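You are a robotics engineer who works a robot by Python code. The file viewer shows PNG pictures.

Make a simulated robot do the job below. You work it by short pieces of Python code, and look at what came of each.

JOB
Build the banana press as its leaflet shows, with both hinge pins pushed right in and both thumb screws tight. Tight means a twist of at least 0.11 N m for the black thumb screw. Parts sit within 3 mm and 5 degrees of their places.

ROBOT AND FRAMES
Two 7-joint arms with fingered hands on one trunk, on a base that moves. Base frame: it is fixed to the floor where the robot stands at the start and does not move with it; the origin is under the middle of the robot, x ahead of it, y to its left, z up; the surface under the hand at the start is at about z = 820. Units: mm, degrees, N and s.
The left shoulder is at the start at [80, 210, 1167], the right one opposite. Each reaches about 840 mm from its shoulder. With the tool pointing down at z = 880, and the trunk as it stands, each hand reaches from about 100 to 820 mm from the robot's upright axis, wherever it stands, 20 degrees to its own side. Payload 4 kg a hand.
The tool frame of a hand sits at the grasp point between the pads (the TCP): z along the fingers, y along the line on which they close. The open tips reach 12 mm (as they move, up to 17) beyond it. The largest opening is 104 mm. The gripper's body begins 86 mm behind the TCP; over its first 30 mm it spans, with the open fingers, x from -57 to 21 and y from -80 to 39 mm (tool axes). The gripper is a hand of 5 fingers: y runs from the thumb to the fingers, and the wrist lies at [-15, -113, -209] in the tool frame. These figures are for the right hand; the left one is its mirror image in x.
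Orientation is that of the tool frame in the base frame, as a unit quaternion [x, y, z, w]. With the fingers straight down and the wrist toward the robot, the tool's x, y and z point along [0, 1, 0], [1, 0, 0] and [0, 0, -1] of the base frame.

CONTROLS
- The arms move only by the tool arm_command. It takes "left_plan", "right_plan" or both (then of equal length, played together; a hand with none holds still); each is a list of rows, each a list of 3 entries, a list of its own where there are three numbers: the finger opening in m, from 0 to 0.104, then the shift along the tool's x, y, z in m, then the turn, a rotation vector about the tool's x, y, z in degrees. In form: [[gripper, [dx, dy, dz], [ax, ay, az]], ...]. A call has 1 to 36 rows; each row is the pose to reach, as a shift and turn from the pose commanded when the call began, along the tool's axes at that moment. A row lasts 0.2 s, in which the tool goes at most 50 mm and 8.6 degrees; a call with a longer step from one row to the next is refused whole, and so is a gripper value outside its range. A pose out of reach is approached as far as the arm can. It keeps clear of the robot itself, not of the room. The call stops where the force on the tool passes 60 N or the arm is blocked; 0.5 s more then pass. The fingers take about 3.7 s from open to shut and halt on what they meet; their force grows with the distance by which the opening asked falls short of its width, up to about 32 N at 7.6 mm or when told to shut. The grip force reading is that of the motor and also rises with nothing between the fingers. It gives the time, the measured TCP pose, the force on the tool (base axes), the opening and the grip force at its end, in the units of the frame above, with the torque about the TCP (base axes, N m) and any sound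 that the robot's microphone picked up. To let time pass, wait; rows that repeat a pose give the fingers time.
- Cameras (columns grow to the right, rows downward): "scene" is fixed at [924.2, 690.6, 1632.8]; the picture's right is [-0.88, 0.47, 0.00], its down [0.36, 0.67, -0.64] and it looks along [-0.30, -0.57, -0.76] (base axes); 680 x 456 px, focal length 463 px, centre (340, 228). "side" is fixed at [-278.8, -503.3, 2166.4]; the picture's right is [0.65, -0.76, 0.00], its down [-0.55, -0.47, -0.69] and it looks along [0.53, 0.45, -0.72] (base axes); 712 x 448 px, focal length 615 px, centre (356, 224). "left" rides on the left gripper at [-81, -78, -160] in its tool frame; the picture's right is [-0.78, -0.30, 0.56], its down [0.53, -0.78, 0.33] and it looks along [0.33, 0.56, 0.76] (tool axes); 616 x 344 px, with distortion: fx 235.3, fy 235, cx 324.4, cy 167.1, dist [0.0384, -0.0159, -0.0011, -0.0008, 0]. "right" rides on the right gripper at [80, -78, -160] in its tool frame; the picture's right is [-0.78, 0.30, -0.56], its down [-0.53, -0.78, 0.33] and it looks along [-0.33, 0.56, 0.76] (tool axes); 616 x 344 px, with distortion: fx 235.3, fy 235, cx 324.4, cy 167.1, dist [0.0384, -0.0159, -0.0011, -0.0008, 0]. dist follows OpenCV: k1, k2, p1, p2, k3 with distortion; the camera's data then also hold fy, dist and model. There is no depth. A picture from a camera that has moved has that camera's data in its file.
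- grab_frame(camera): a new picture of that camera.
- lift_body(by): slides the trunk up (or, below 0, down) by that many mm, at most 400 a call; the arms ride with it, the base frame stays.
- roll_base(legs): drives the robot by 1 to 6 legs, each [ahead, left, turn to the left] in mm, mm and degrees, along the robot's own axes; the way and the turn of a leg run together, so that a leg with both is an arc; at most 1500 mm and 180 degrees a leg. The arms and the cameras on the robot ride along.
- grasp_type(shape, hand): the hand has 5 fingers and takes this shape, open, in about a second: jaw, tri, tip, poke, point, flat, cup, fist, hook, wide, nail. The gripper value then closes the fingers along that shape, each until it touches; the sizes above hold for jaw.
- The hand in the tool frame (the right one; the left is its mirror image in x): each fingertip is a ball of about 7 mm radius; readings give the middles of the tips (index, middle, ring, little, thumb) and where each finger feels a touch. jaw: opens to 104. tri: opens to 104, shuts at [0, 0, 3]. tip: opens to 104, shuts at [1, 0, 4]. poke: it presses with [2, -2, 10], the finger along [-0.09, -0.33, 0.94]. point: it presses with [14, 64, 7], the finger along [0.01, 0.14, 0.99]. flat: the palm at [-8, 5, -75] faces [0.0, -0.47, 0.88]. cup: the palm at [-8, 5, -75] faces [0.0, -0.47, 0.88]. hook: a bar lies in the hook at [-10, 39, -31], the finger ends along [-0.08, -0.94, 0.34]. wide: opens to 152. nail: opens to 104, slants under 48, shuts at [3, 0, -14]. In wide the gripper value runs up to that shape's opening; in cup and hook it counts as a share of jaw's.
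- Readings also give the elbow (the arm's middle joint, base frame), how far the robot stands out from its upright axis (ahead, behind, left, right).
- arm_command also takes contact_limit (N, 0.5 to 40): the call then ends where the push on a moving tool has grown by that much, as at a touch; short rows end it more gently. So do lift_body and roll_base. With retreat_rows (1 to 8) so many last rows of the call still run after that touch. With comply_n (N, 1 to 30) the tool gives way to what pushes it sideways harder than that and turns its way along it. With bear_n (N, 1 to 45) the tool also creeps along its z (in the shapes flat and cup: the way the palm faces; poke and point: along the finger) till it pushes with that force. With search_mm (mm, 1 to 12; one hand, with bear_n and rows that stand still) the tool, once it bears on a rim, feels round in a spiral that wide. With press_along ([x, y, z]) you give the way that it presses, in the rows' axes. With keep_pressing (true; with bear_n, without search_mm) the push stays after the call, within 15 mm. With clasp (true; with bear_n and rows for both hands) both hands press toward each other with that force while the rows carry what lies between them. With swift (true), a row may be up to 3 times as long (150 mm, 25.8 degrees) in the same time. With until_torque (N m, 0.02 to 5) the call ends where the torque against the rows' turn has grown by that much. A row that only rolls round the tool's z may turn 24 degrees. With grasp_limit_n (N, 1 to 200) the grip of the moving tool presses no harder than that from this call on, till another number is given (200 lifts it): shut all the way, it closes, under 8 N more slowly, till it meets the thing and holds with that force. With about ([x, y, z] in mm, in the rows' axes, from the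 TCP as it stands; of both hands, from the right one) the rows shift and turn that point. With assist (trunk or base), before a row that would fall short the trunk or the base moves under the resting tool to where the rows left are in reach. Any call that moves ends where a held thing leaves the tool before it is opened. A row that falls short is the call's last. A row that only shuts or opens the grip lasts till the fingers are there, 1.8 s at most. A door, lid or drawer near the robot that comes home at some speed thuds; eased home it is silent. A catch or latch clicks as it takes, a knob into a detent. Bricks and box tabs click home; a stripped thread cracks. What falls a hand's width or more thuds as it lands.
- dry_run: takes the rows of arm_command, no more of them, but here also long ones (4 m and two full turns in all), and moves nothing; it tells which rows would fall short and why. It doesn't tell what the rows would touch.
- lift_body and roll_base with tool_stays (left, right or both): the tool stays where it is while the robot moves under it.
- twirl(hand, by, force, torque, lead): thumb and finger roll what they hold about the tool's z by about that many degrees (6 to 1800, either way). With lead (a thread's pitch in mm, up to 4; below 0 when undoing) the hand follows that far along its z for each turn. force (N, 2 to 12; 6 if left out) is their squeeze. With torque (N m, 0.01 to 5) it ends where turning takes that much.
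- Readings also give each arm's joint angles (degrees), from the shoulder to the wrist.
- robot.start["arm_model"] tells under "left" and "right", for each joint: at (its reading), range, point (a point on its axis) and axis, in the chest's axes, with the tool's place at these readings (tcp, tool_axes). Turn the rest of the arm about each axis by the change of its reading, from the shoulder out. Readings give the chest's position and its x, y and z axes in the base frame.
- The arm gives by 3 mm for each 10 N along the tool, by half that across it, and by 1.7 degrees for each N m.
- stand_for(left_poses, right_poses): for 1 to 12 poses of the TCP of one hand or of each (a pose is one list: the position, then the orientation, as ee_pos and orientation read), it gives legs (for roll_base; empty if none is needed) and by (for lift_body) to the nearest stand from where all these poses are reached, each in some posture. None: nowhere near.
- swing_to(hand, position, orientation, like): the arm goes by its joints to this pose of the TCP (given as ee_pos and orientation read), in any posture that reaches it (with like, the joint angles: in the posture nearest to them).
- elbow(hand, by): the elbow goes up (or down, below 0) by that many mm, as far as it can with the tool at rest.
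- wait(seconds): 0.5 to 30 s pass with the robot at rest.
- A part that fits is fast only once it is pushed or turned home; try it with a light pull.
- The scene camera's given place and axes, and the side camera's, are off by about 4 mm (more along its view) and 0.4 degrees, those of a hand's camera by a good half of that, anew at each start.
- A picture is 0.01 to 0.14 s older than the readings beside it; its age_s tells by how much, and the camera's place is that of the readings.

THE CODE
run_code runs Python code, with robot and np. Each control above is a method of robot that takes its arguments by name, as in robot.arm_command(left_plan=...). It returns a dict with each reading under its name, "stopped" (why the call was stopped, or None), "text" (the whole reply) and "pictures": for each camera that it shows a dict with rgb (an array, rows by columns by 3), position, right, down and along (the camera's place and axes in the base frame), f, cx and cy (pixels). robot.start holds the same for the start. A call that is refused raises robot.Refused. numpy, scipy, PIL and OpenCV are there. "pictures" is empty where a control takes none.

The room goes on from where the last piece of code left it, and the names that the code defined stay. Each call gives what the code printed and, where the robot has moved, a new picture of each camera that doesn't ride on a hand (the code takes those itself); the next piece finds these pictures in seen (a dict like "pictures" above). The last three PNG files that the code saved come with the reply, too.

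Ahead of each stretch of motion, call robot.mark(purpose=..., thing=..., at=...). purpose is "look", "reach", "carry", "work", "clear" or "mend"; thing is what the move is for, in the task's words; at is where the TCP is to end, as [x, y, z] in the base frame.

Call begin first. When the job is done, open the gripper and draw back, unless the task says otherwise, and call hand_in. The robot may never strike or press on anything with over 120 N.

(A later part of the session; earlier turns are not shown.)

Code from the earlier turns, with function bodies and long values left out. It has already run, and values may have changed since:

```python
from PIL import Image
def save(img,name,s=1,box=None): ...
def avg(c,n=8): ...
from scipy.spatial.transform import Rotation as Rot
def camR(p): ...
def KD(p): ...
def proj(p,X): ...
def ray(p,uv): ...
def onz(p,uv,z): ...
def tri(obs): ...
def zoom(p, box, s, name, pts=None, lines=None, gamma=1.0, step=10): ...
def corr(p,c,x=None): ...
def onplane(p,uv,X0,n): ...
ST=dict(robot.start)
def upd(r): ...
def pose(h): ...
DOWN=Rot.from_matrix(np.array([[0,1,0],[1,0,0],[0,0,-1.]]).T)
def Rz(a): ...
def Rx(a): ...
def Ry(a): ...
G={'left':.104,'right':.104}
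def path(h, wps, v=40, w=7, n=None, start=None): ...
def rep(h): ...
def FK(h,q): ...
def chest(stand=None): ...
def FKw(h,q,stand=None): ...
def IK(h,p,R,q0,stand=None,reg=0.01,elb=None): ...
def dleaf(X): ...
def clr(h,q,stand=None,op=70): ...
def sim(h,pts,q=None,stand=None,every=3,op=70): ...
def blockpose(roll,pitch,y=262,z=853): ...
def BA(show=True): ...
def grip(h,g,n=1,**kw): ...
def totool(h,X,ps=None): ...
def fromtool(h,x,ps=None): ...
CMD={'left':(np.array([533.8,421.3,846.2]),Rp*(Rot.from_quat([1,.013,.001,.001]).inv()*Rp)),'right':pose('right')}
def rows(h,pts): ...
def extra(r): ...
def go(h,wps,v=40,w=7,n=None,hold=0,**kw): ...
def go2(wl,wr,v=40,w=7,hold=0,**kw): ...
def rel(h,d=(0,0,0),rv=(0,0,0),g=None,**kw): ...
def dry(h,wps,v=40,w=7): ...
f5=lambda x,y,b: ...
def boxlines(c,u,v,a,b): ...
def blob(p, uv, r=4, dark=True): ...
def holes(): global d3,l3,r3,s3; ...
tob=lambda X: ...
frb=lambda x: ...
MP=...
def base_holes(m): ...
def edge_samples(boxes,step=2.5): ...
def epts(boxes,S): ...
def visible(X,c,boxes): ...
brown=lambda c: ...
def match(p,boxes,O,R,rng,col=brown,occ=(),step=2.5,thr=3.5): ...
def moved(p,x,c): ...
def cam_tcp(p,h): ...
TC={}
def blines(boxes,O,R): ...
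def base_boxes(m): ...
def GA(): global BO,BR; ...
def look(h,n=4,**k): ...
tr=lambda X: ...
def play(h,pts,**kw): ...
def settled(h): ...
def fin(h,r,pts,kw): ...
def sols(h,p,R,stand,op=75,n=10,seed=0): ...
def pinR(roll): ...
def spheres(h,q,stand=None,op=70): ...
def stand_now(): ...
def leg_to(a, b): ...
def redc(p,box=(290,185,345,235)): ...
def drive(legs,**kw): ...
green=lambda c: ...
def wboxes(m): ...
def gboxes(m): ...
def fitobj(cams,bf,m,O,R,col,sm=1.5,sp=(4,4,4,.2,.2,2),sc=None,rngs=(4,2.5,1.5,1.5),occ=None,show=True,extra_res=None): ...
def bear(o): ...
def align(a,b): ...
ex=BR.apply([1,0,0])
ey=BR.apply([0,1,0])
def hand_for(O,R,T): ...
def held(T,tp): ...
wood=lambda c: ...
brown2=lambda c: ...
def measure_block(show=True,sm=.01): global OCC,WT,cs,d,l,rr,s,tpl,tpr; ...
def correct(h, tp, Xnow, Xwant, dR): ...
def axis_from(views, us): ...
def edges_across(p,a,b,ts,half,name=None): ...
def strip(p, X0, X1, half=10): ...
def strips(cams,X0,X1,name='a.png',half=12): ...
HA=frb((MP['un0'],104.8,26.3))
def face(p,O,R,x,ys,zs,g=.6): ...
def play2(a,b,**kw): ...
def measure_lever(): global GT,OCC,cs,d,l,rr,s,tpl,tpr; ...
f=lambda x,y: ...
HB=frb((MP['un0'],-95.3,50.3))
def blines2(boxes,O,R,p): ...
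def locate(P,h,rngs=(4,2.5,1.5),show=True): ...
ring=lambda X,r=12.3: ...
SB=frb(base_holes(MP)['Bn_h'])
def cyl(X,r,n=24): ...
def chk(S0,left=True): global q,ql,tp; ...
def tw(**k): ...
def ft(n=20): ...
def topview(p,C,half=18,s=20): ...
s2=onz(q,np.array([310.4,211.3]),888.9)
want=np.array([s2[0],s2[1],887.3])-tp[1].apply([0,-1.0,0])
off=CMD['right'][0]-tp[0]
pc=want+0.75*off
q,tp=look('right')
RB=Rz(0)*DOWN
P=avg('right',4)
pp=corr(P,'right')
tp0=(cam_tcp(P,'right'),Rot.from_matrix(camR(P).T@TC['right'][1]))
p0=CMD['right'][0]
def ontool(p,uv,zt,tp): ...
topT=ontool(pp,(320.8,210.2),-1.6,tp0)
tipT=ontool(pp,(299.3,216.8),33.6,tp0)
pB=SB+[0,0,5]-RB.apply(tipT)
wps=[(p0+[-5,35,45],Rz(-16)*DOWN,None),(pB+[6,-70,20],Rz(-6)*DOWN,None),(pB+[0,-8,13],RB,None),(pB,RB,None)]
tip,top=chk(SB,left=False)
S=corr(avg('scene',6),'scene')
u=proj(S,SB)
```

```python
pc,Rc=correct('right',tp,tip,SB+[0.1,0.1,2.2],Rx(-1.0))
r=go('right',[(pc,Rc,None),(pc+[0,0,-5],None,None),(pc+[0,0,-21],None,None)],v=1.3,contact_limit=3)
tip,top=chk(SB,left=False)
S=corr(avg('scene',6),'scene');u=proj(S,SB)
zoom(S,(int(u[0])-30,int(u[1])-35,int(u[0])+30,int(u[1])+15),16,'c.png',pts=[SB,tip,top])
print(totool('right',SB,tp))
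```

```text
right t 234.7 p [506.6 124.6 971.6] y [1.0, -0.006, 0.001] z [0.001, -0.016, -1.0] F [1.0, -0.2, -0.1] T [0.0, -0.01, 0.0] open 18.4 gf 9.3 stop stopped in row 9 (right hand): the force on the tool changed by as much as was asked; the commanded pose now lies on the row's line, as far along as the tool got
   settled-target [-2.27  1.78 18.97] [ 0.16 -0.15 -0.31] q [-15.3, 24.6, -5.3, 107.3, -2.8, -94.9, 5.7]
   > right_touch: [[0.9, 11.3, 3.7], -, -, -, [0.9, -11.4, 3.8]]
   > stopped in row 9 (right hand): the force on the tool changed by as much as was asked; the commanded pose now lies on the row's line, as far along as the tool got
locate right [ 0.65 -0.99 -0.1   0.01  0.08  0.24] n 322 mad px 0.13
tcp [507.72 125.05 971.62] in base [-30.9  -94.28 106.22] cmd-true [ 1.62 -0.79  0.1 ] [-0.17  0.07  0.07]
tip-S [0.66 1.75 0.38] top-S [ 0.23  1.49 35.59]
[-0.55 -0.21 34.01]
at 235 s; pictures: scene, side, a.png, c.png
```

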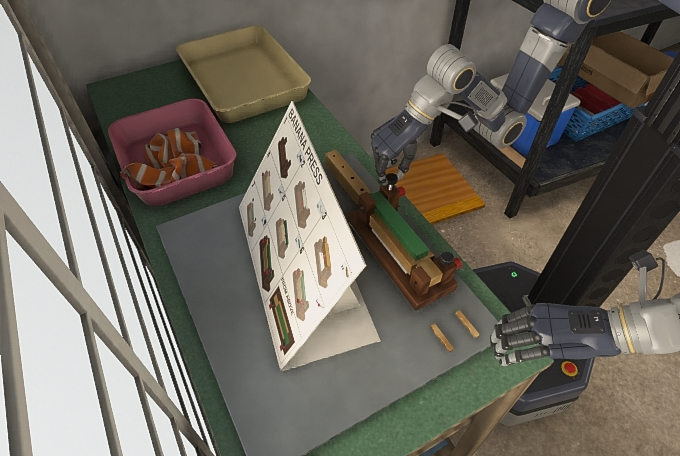

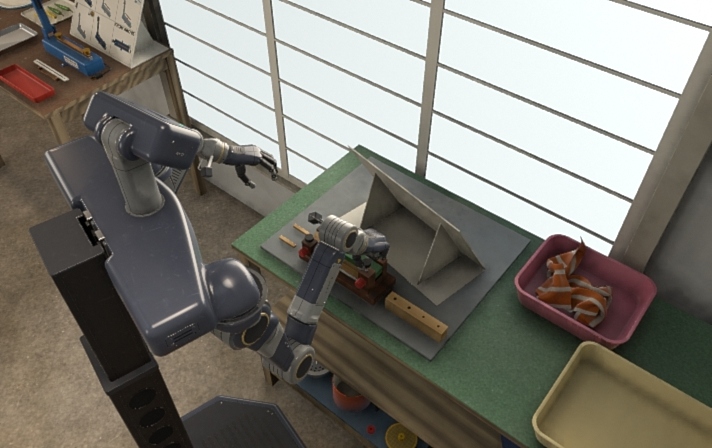

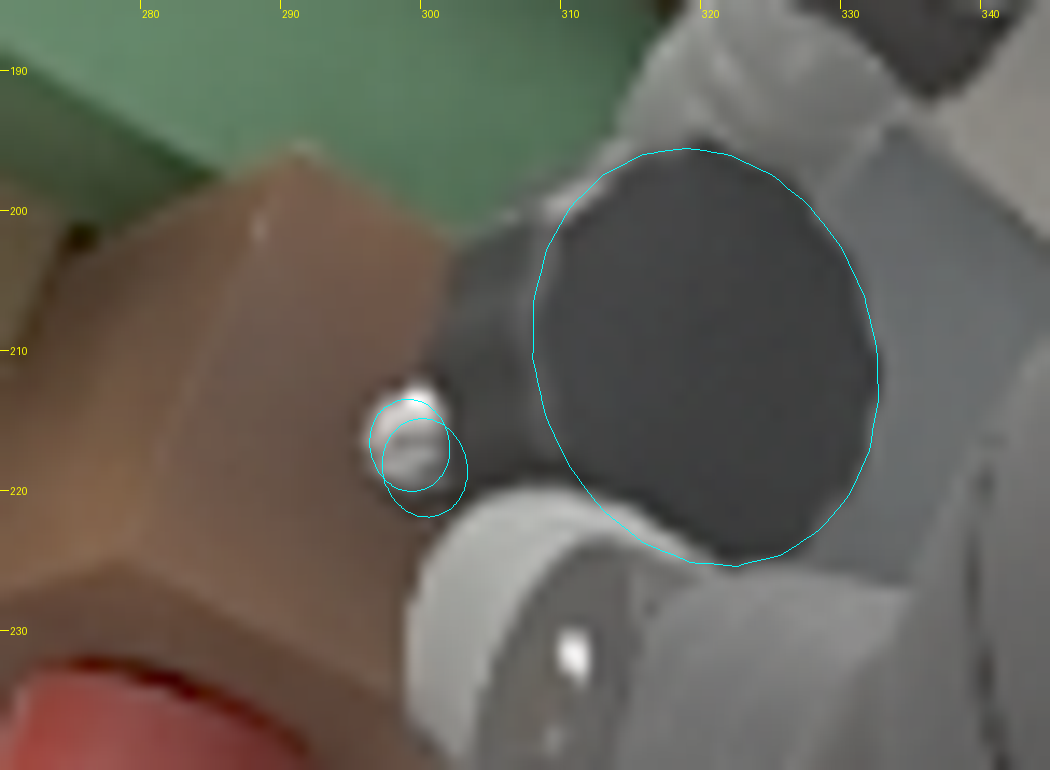

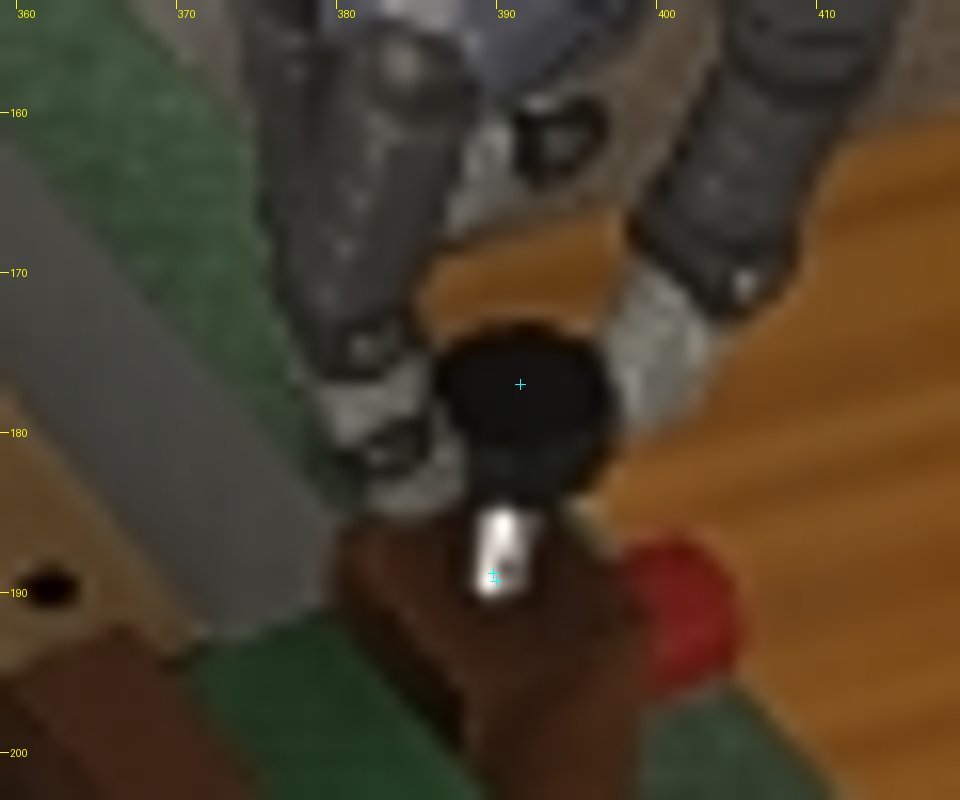

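```python
p0,R0c=CMD['right']
d=np.array([-0.8,-1.7,0])
r=go('right',[(p0+d+[0,0,0.2],None,None),(p0+d+[0,0,-3],None,None),(p0+d+[0,0,-19],None,None)],v=1.2,contact_limit=3)
tip,top=chk(SB,left=False)
S=corr(avg('scene',6),'scene');u=proj(S,SB)
zoom(S,(int(u[0])-30,int(u[1])-35,int(u[0])+30,int(u[1])+15),16,'c.png',pts=[SB,tip,top])
print(totool('right',SB+[0,0,16],tp))
```

```text
right t 238.3 p [505.2 123.5 958. ] y [1.0, -0.006, 0.001] z [0.001, -0.016, -1.0] F [1.8, 2.2, -1.0] T [0.0, -0.03, 0.01] open 19.2 gf 9.3 stop stopped in row 15 (right hand): the force on the tool changed by as much as was asked; the commanded pose now lies on the row's line, as far along as the tool got
   settled-target [-2.3   0.59  4.13] [ 0.12 -0.21 -0.23] q [-14.9, 22.2, -5.2, 107.0, -2.7, -92.1, 5.3]
   > right_touch: [[0.7, 13.0, 4.6], -, -, -, [0.6, -10.7, 2.1]]
   > stopped in row 15 (right hand): the force on the tool changed by as much as was asked; the commanded pose now lies on the row's line, as far along as the tool got
locate right [ 0.35 -0.3   0.21  0.03  0.09  0.19] n 309 mad px 0.15
tcp [506.59 122.86 957.05] in base [-32.06 -96.46  91.66] cmd-true [ 1.95 -0.3  -0.21] [-0.16  0.12  0.04]
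tip-S [ -0.44  -0.45 -14.18] top-S [-0.9  -0.7  21.02]
[1.19 0.95 3.41]
at 238 s; pictures: scene, side, a.png, c.png
```

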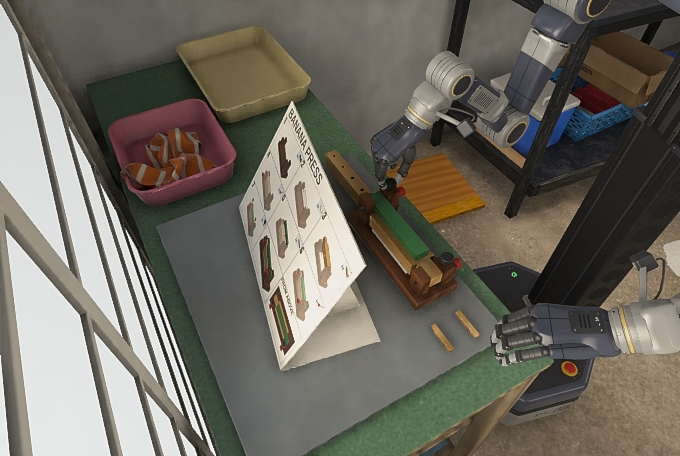

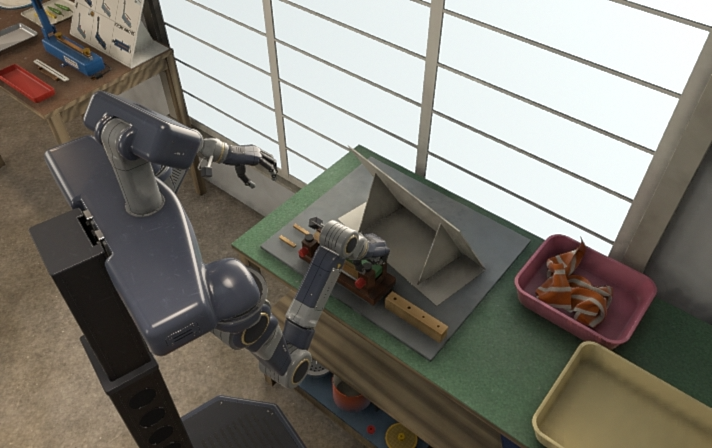

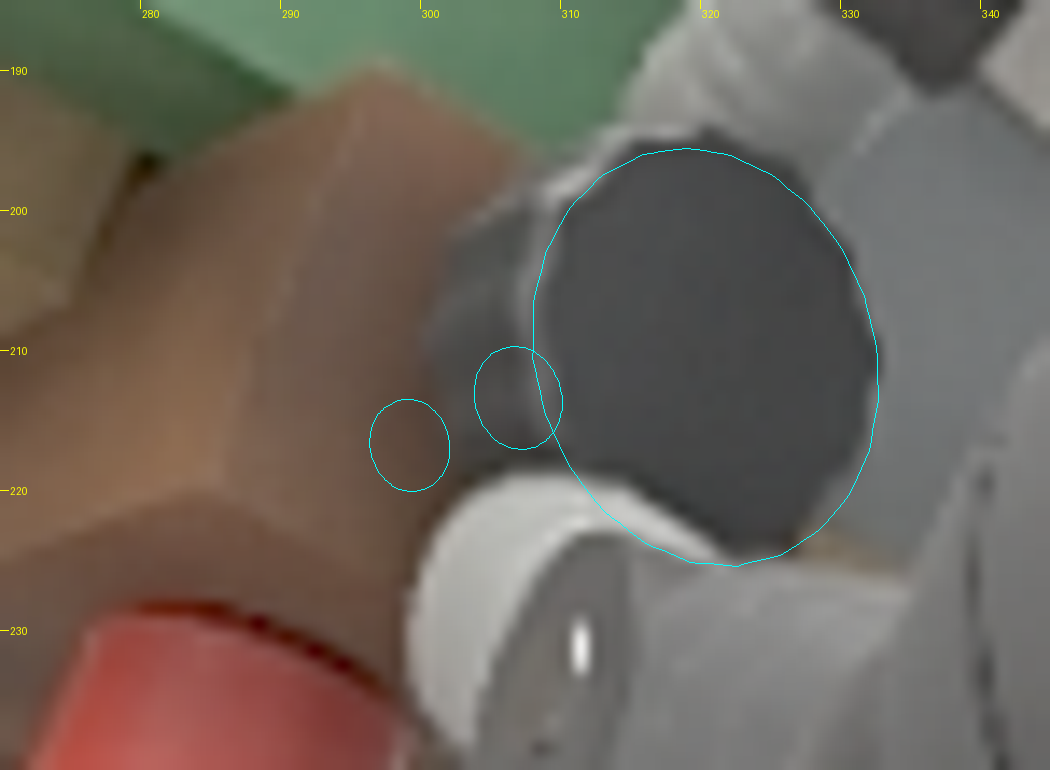

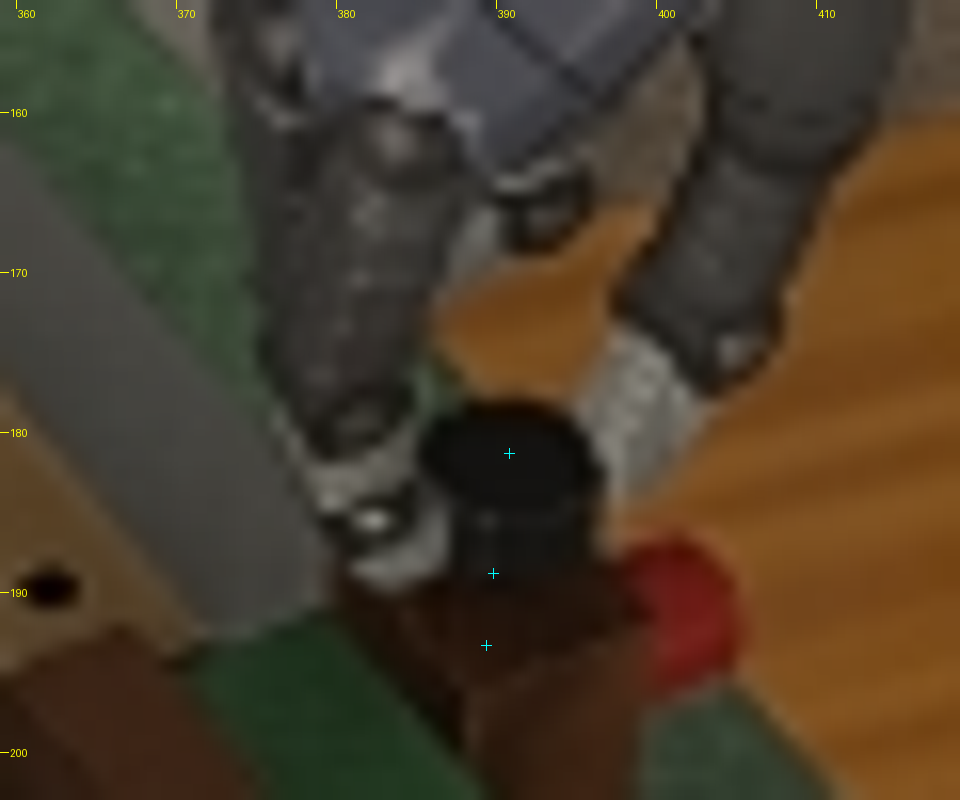

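```python
robot.mark(purpose='work',thing='second thumb screw',at=[507.5,124.0,953.5])
r=rel('right',(0.8,0.9,0),n=1)
r=tw(by=1500,force=8,torque=0.16,lead=1.25)
q,tp=look('right')
L=cyl(SB+[0,0,17.3],12)+cyl(SB+[0,0,7.3],12)
zoom(q,(280,185,355,240),14,'a.png',lines=L,gamma=.6)
Image.fromarray(q['rgb']).resize((1232,688),Image.BICUBIC).save('b.png')
S=corr(avg('scene',6),'scene');u=proj(S,SB)
zoom(S,(int(u[0])-30,int(u[1])-35,int(u[0])+30,int(u[1])+15),16,'c.png',lines=L)
print(totool('right',SB+[0,0,17.3],tp))
```

```text
right t 239.0 p [505.5 123.6 957.8] y [1.0, -0.006, 0.001] z [0.001, -0.016, -1.0] F [0.5, 1.7, 1.6] T [-0.02, -0.01, -0.01] open 19.3 gf 9.3 stop None
   settled-target [-2.81 -0.28 -0.17] [ 0.11 -0.22 -0.27] q [-14.9, 22.3, -5.2, 106.7, -2.7, -91.9, 5.4]
   > right_touch: [[0.5, 13.3, 3.9], -, -, -, [0.8, -11.2, 2.3]]
stopped: the twist at the wrist rose to the torque asked for
['time: 301.3', 'right_ee_pos: [508.0, 123.5, 953.7]', 'right_orientation: [0.953, 0.303, -0.003, 0.008]', 'right_wrist_force: [0.7, -0.3, -0.2]', 'right_mean force: [0.49, -0.03, -0.28]', 'right_torque: [0.0, 0.02, 0.01]', 'right_opening: 30.2', 'right_grasp_force: 0.1', 'right_shape: tip', 'right_fingertips: [[0.6, 21.7, 4.1], [-8.1, -4.0, -49.2], [-25.7, -5.5, -57.9], [-37.1, -7.5, -64.7], [-1.2, -22.5, 3.7]]', 'fingers rolled: 1128.0', 'strokes: 26', 'stopped: the twist at the wrist rose to the torque asked for']
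locate right [ 0.85 -1.09 -0.23  0.21  0.04 -0.03] n 191 mad px 0.29
tcp [507.77 123.73 954.18] in base [-30.85 -95.62  88.79] cmd-true [-0.85  1.09  0.23] [-0.21 -0.04  0.03]
[-0.03 -0.35 -0.75]
at 301 s; pictures: scene, side, a.png, b.png, c.png
```

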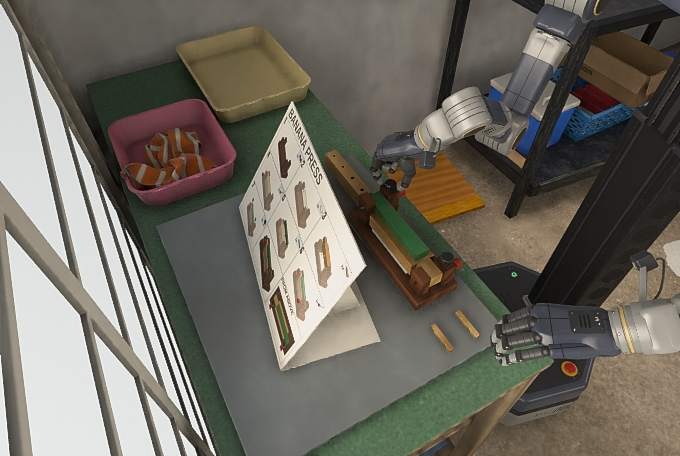

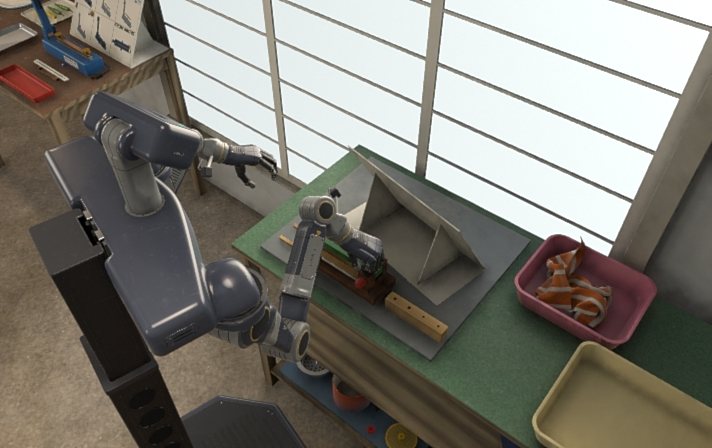

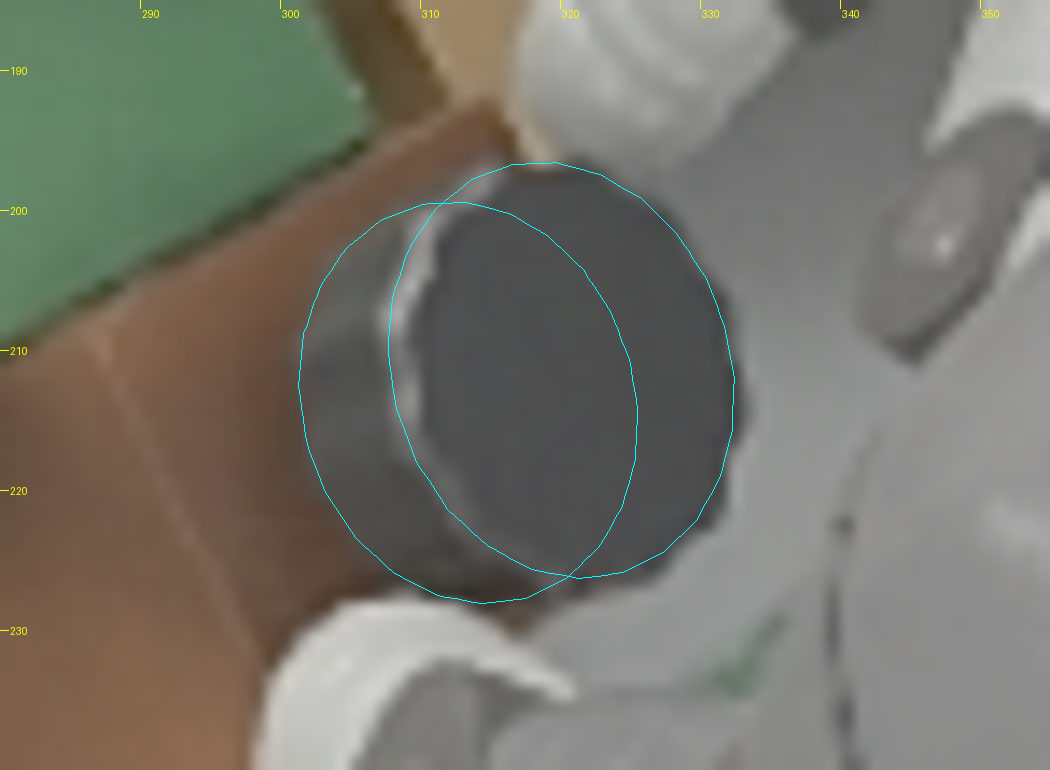

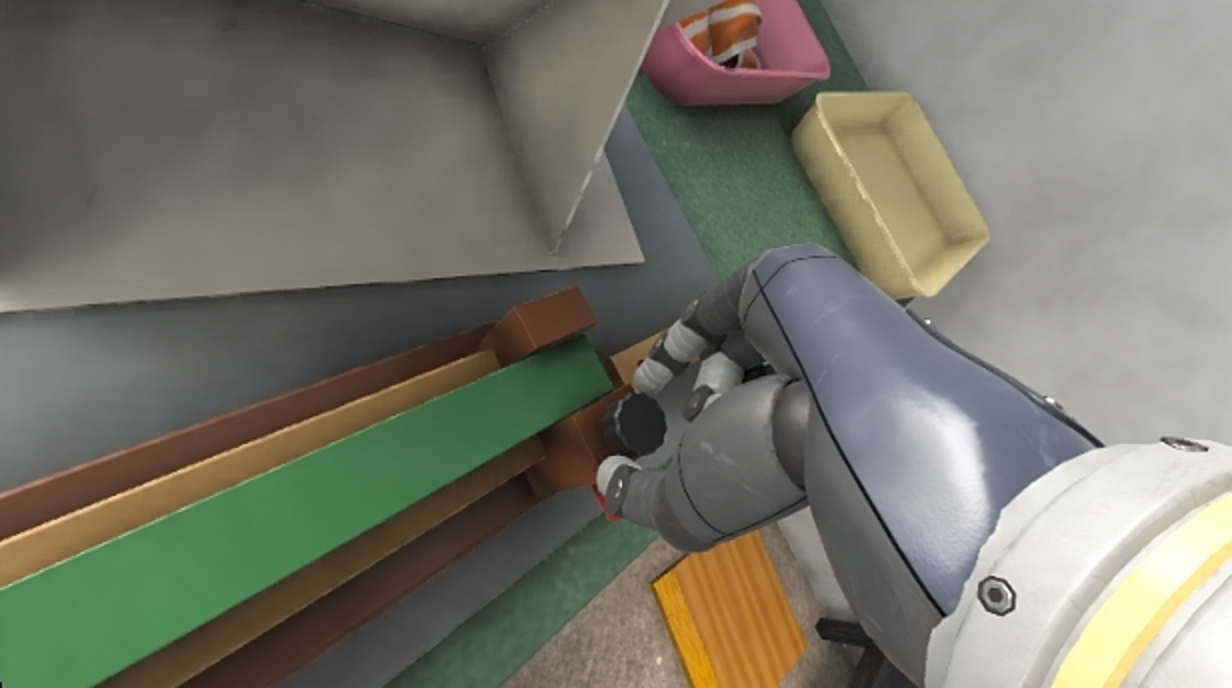

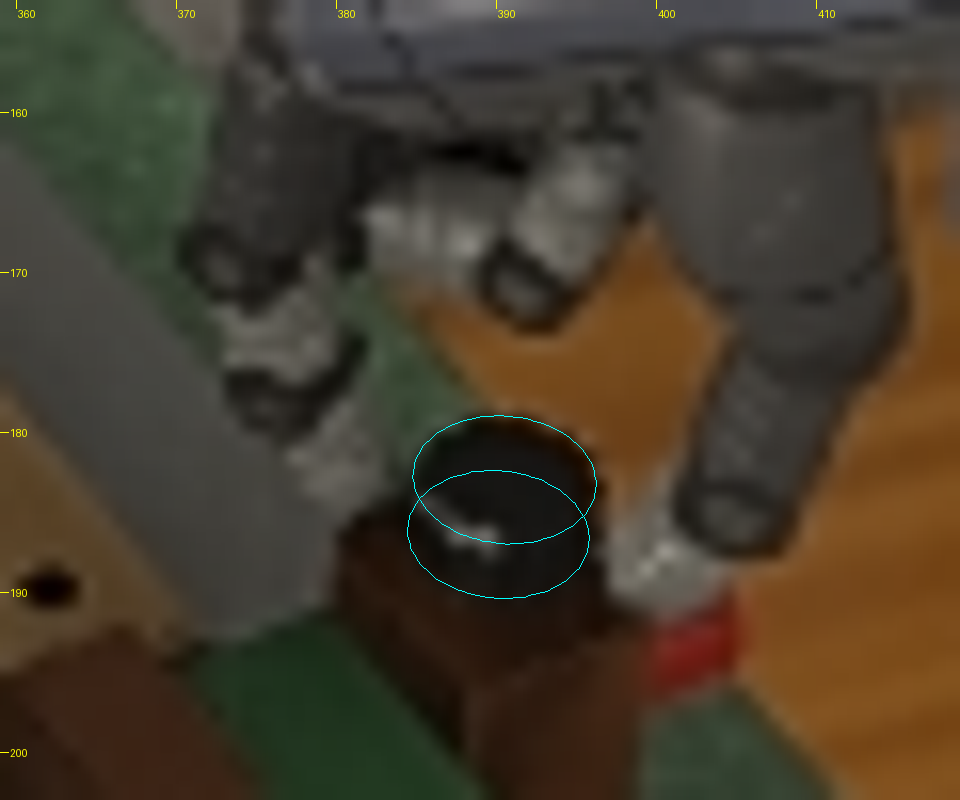

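```python
p0,R0c=CMD['right']
wps=[(p0+[0,0,30],None,0.045),(np.array([480,105,1015.]),Rz(-46)*DOWN,0.06),(np.array([435,70,1030.]),Rz(-35)*DOWN,0.07)]
dry('right',wps)
robot.mark(purpose='clear',thing='second thumb screw',at=[435.,70.,1030.])
G['right']=0.038
r=go('right',wps,v=25)
q,tp=look('right',n=6)
Image.fromarray(q['rgb']).resize((1232,688),Image.BICUBIC).save('a.png')
S=corr(avg('scene',8),'scene')
zoom(S,(230,90,490,380),4,'b.png',gamma=.8,step=50)
D=corr(avg('side',8),'side')
zoom(D,(270,205,420,320),8,'c.png',gamma=.8,step=50)
```

```text
every row is in reach
right fingertips at the last pose, as now bent (base frame): [[454.0, 56.0, 1025.0], [428.0, 64.0, 1078.0], [416.0, 51.0, 1087.0], [409.0, 42.0, 1094.0], [416.0, 81.0, 1026.0]]
right t 303.4 p [ 436.3   68.4 1030.6] y [0.819, -0.573, 0.001] z [0.002, 0.001, -1.0] F [0.1, 0.8, 0.4] T [-0.03, -0.01, -0.01] open 70.7 gf 0.1 stop None
   settled-target [ 1.14 -3.21 -2.7 ] [-0.12 -0.22  0.13] q [-30.5, 27.7, 9.3, 121.4, -31.3, -115.1, 19.9]
locate right [0.48 0.67 1.61 0.08 0.16 0.26] n 233 mad px 0.19
tcp [ 436.62   67.46 1028.91] in base [-103.11 -150.47  163.51] cmd-true [-1.62  2.54  1.09] [ 0.04  0.05 -0.4 ]
at 303 s; pictures: scene, side, a.png, b.png, c.png
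```

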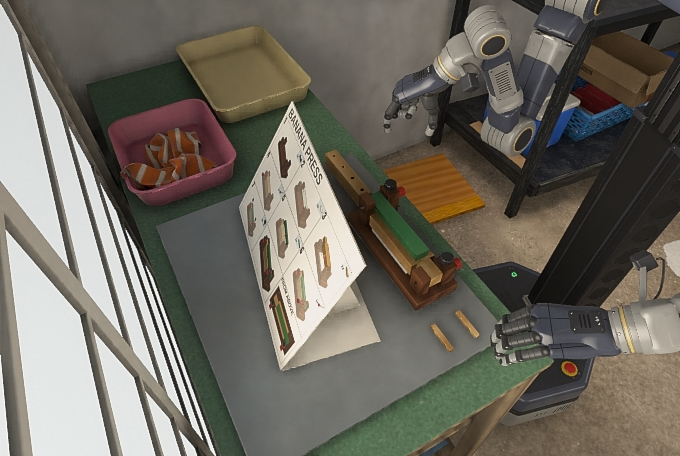

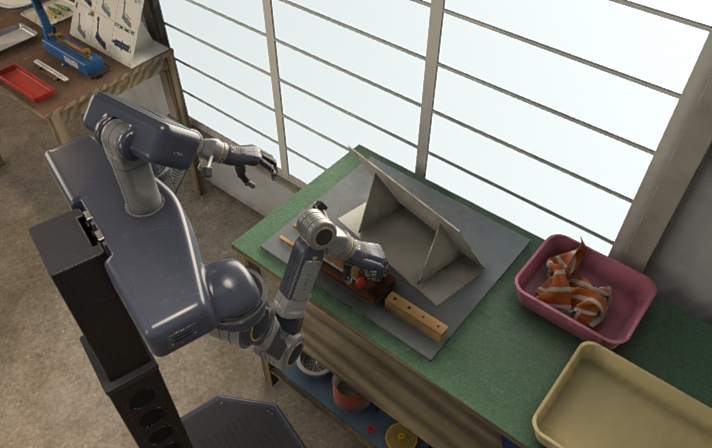

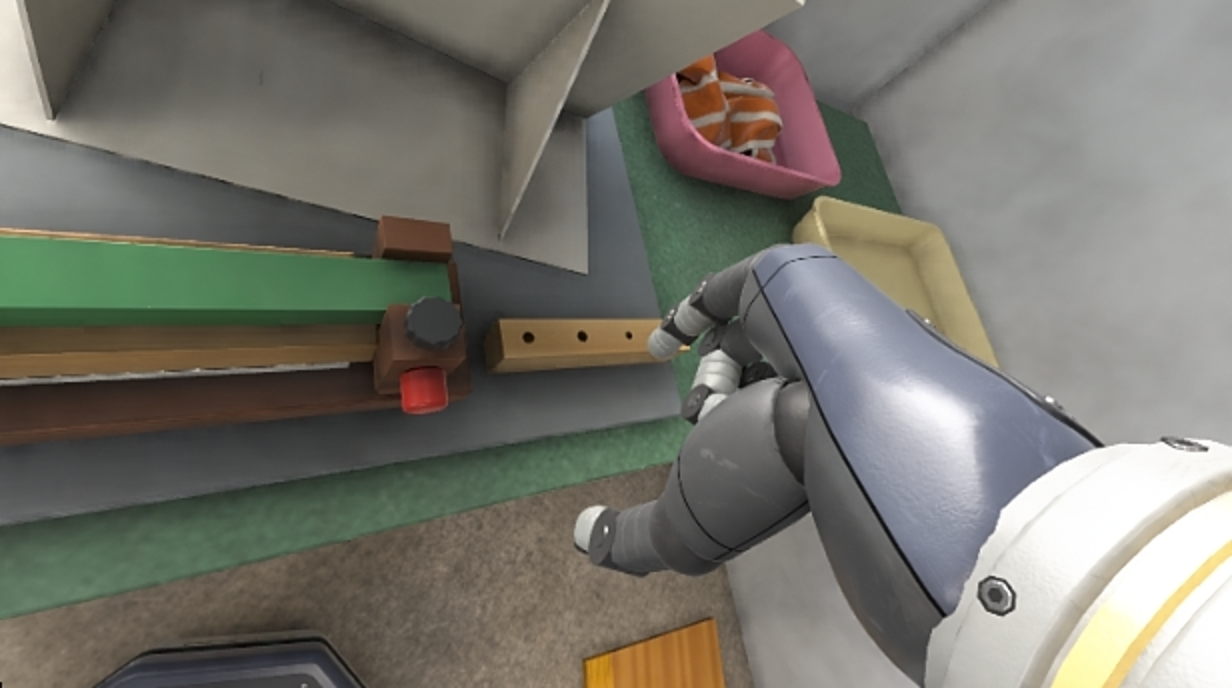

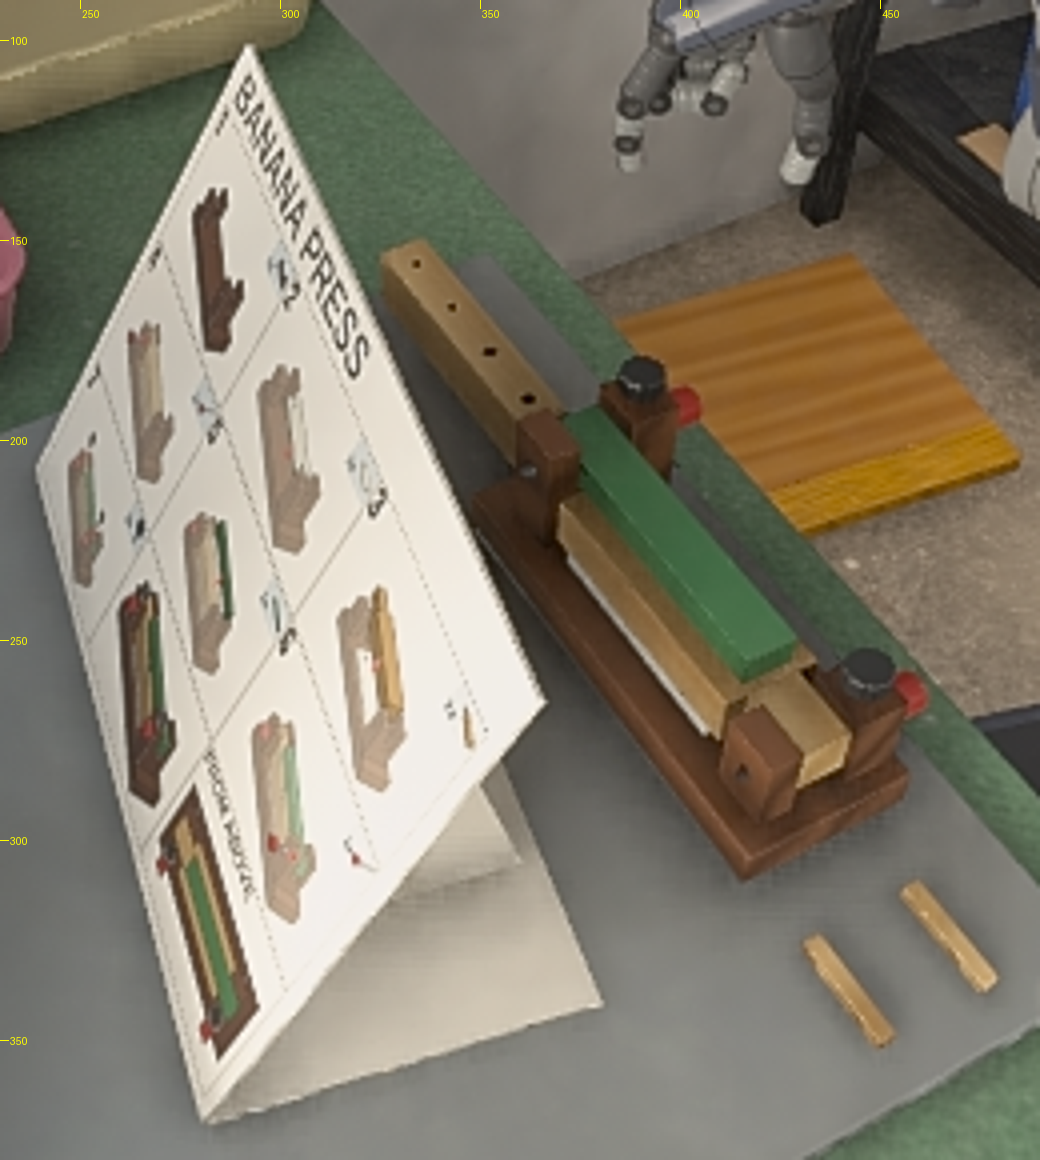

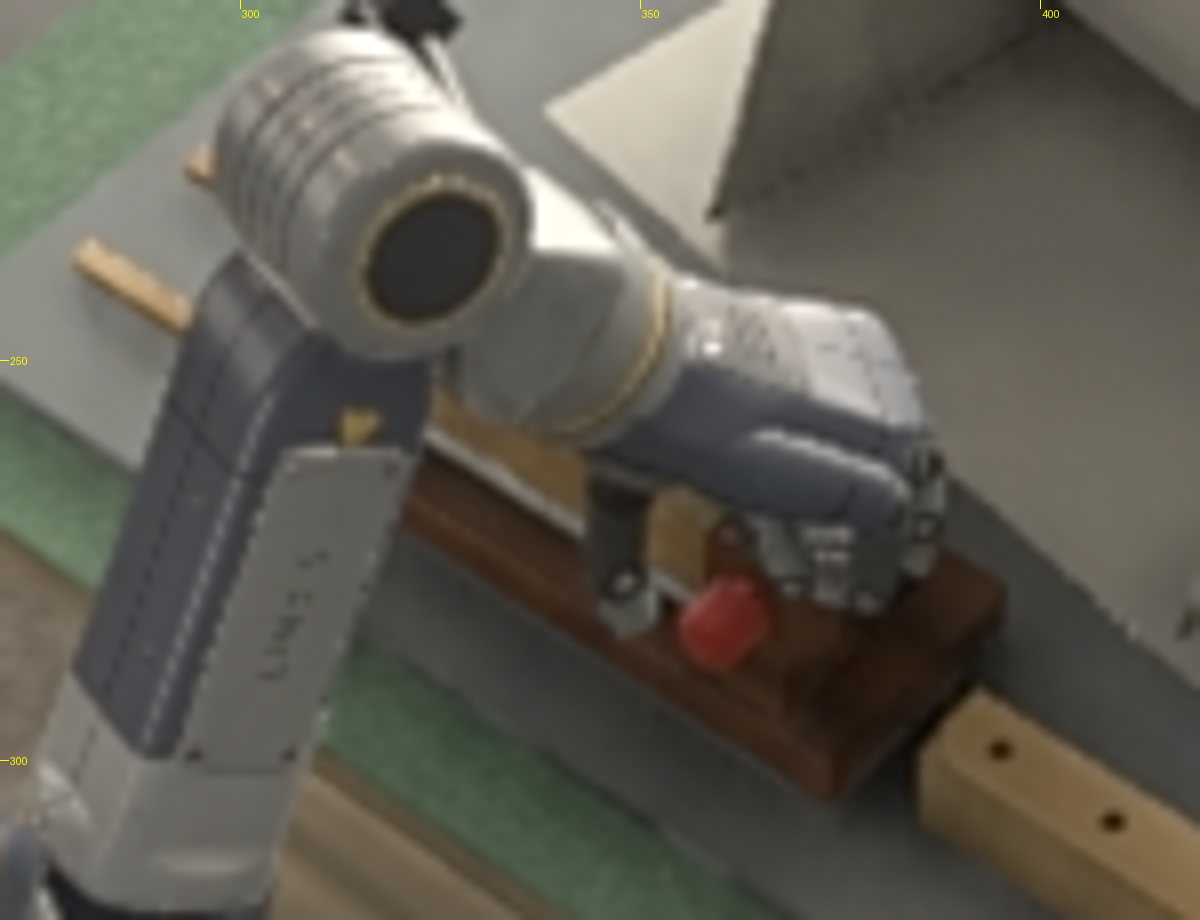

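```python
ql,_=look('left',n=6)
print(HA,HB,ex)
def ringx(X,r,n=20):
    a=np.linspace(0,2*np.pi,n+1);Pp=[X+r*(np.cos(t)*ey+np.sin(t)*np.array([0,0,1.])) for t in a];return list(zip(Pp,Pp[1:]))
W=MP['uf1']-MP['un0']
ims=[]
for cam,H,box in [(S,HA,None),(S,HB,None),(ql,HA,(490,60,580,120)),(q,HB,(170,150,260,210))]:
    if box is None:
        u=proj(cam,H+ex*32);box=(int(u[0])-30,int(u[1])-20,int(u[0])+30,int(u[1])+20)
    zoom(cam,box,720/(box[2]-box[0]),'t.png',lines=ringx(H,10)+ringx(H-ex*22,10)+ringx(H+ex*W,4),gamma=.6)
    ims.append(np.array(Image.open('t.png')))
import os;os.remove('t.png')
Image.fromarray(np.vstack([np.hstack(ims[:2]),np.hstack(ims[2:])])).save('a.png')
s0=robot.start['pictures']['scene']['rgb']
dif=np.clip(np.abs(s0.astype(int)-S['rgb'].astype(int))*3,0,255).astype(np.uint8)
Image.fromarray(np.hstack([s0,dif])).save('b.png')
strips([S],HA-ex*35,HA+ex*100,'t1.png',14);strips([S],HB-ex*35,HB+ex*100,'t2.png',14)
Image.fromarray(np.vstack([np.array(Image.open('t1.png')),np.array(Image.open('t2.png'))])).save('c.png');os.remove('t1.png');os.remove('t2.png')
```

```text
locate left [-1.37  0.88 -0.11 -0.03 -0.06  0.28] n 282 mad px 0.19
tcp [540.48 536.33 983.48] in base [  9.54 316.33 117.69] cmd-true [4.46 2.54 2.22] [-0.17  0.24 -0.56]
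[489.27 323.9  891.91] [493.03 123.81 915.71] [ 1.    0.02 -0.  ]
down in strip = [-0.   -0.9   0.44]
down in strip = [-0.   -0.79  0.62]
at 303 s; pictures: a.png, b.png, c.png
```

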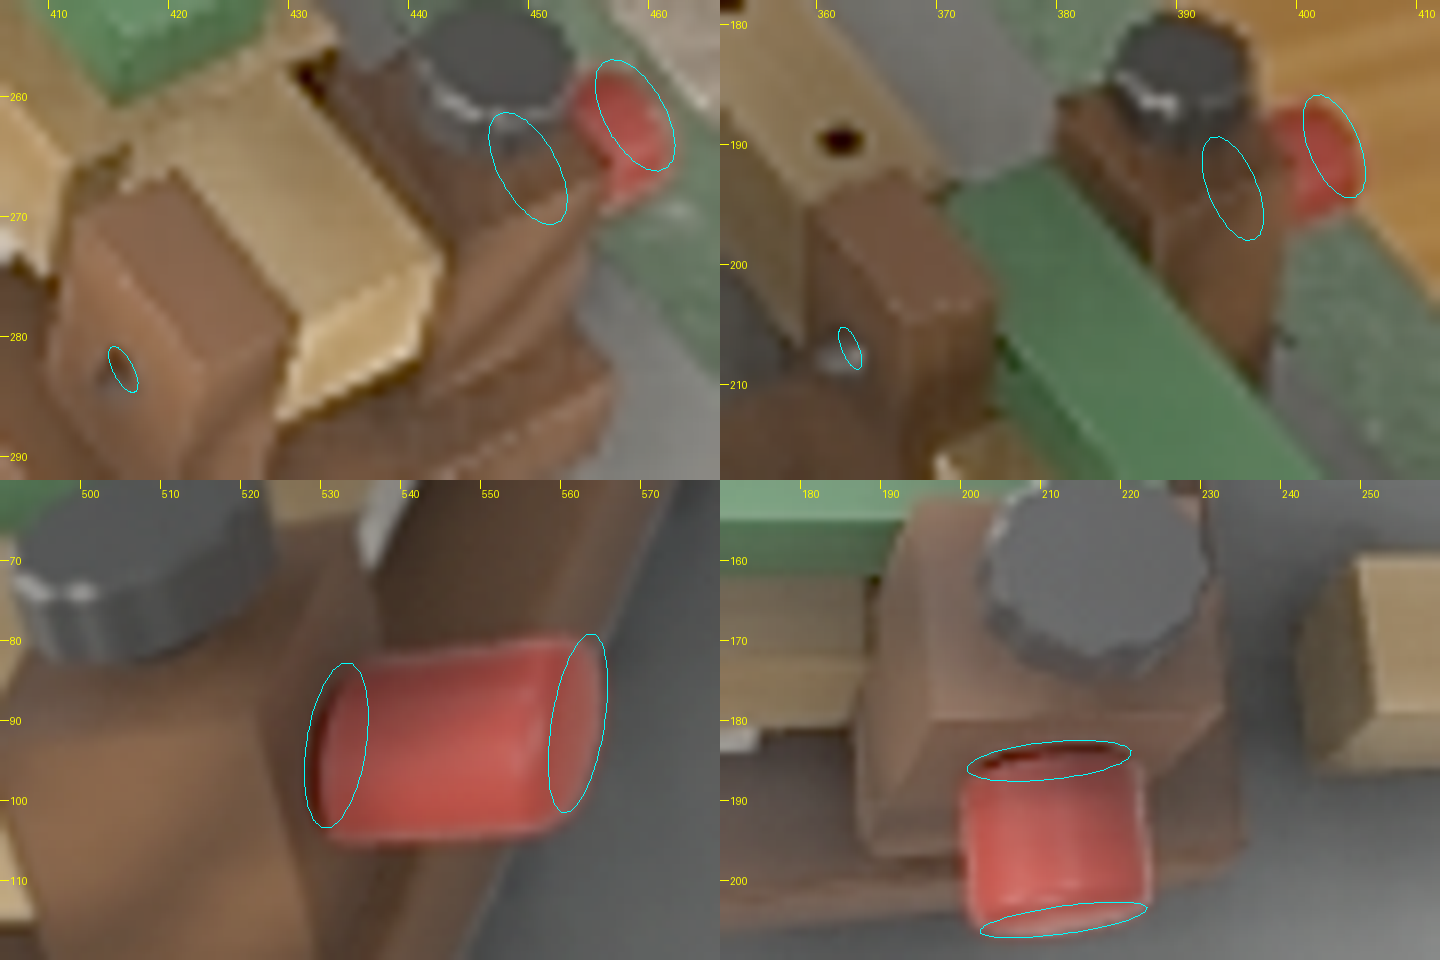

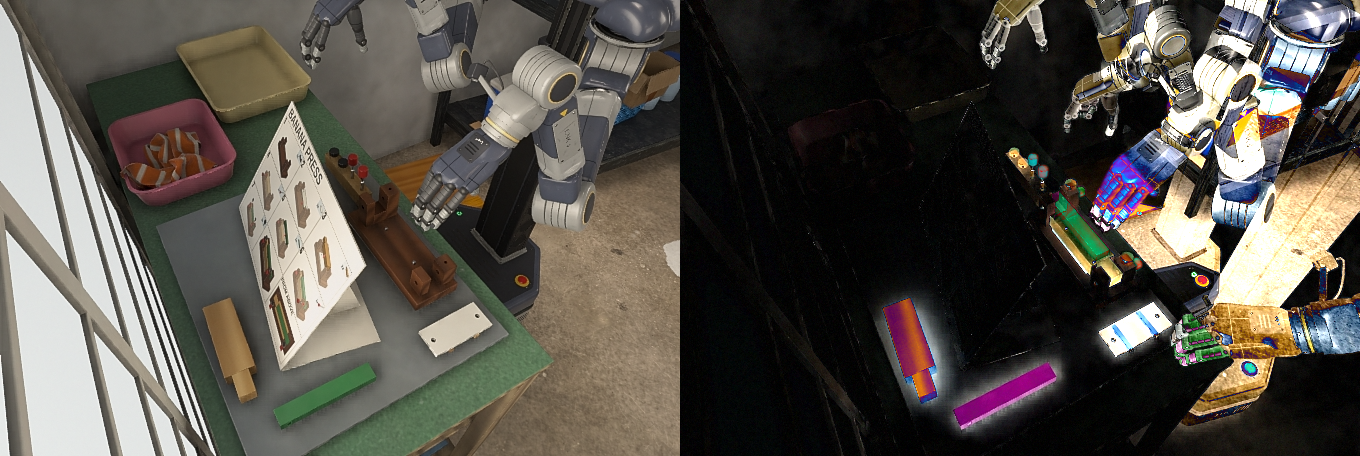

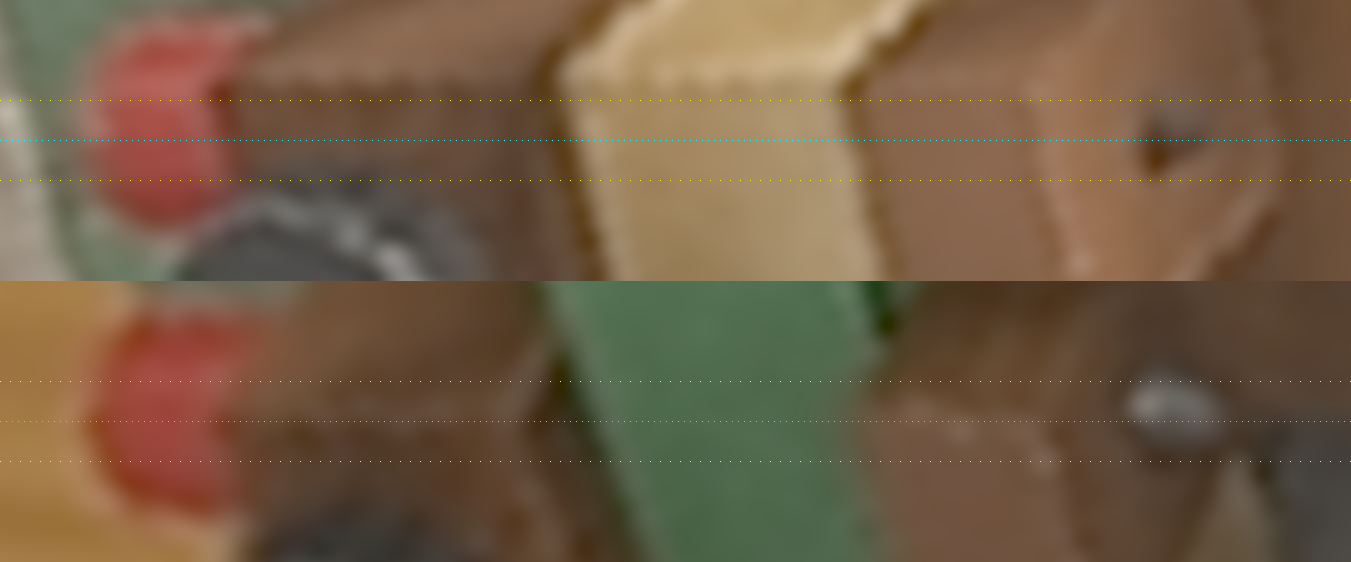

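Request:
hand_in()

```text
Handed in.
```

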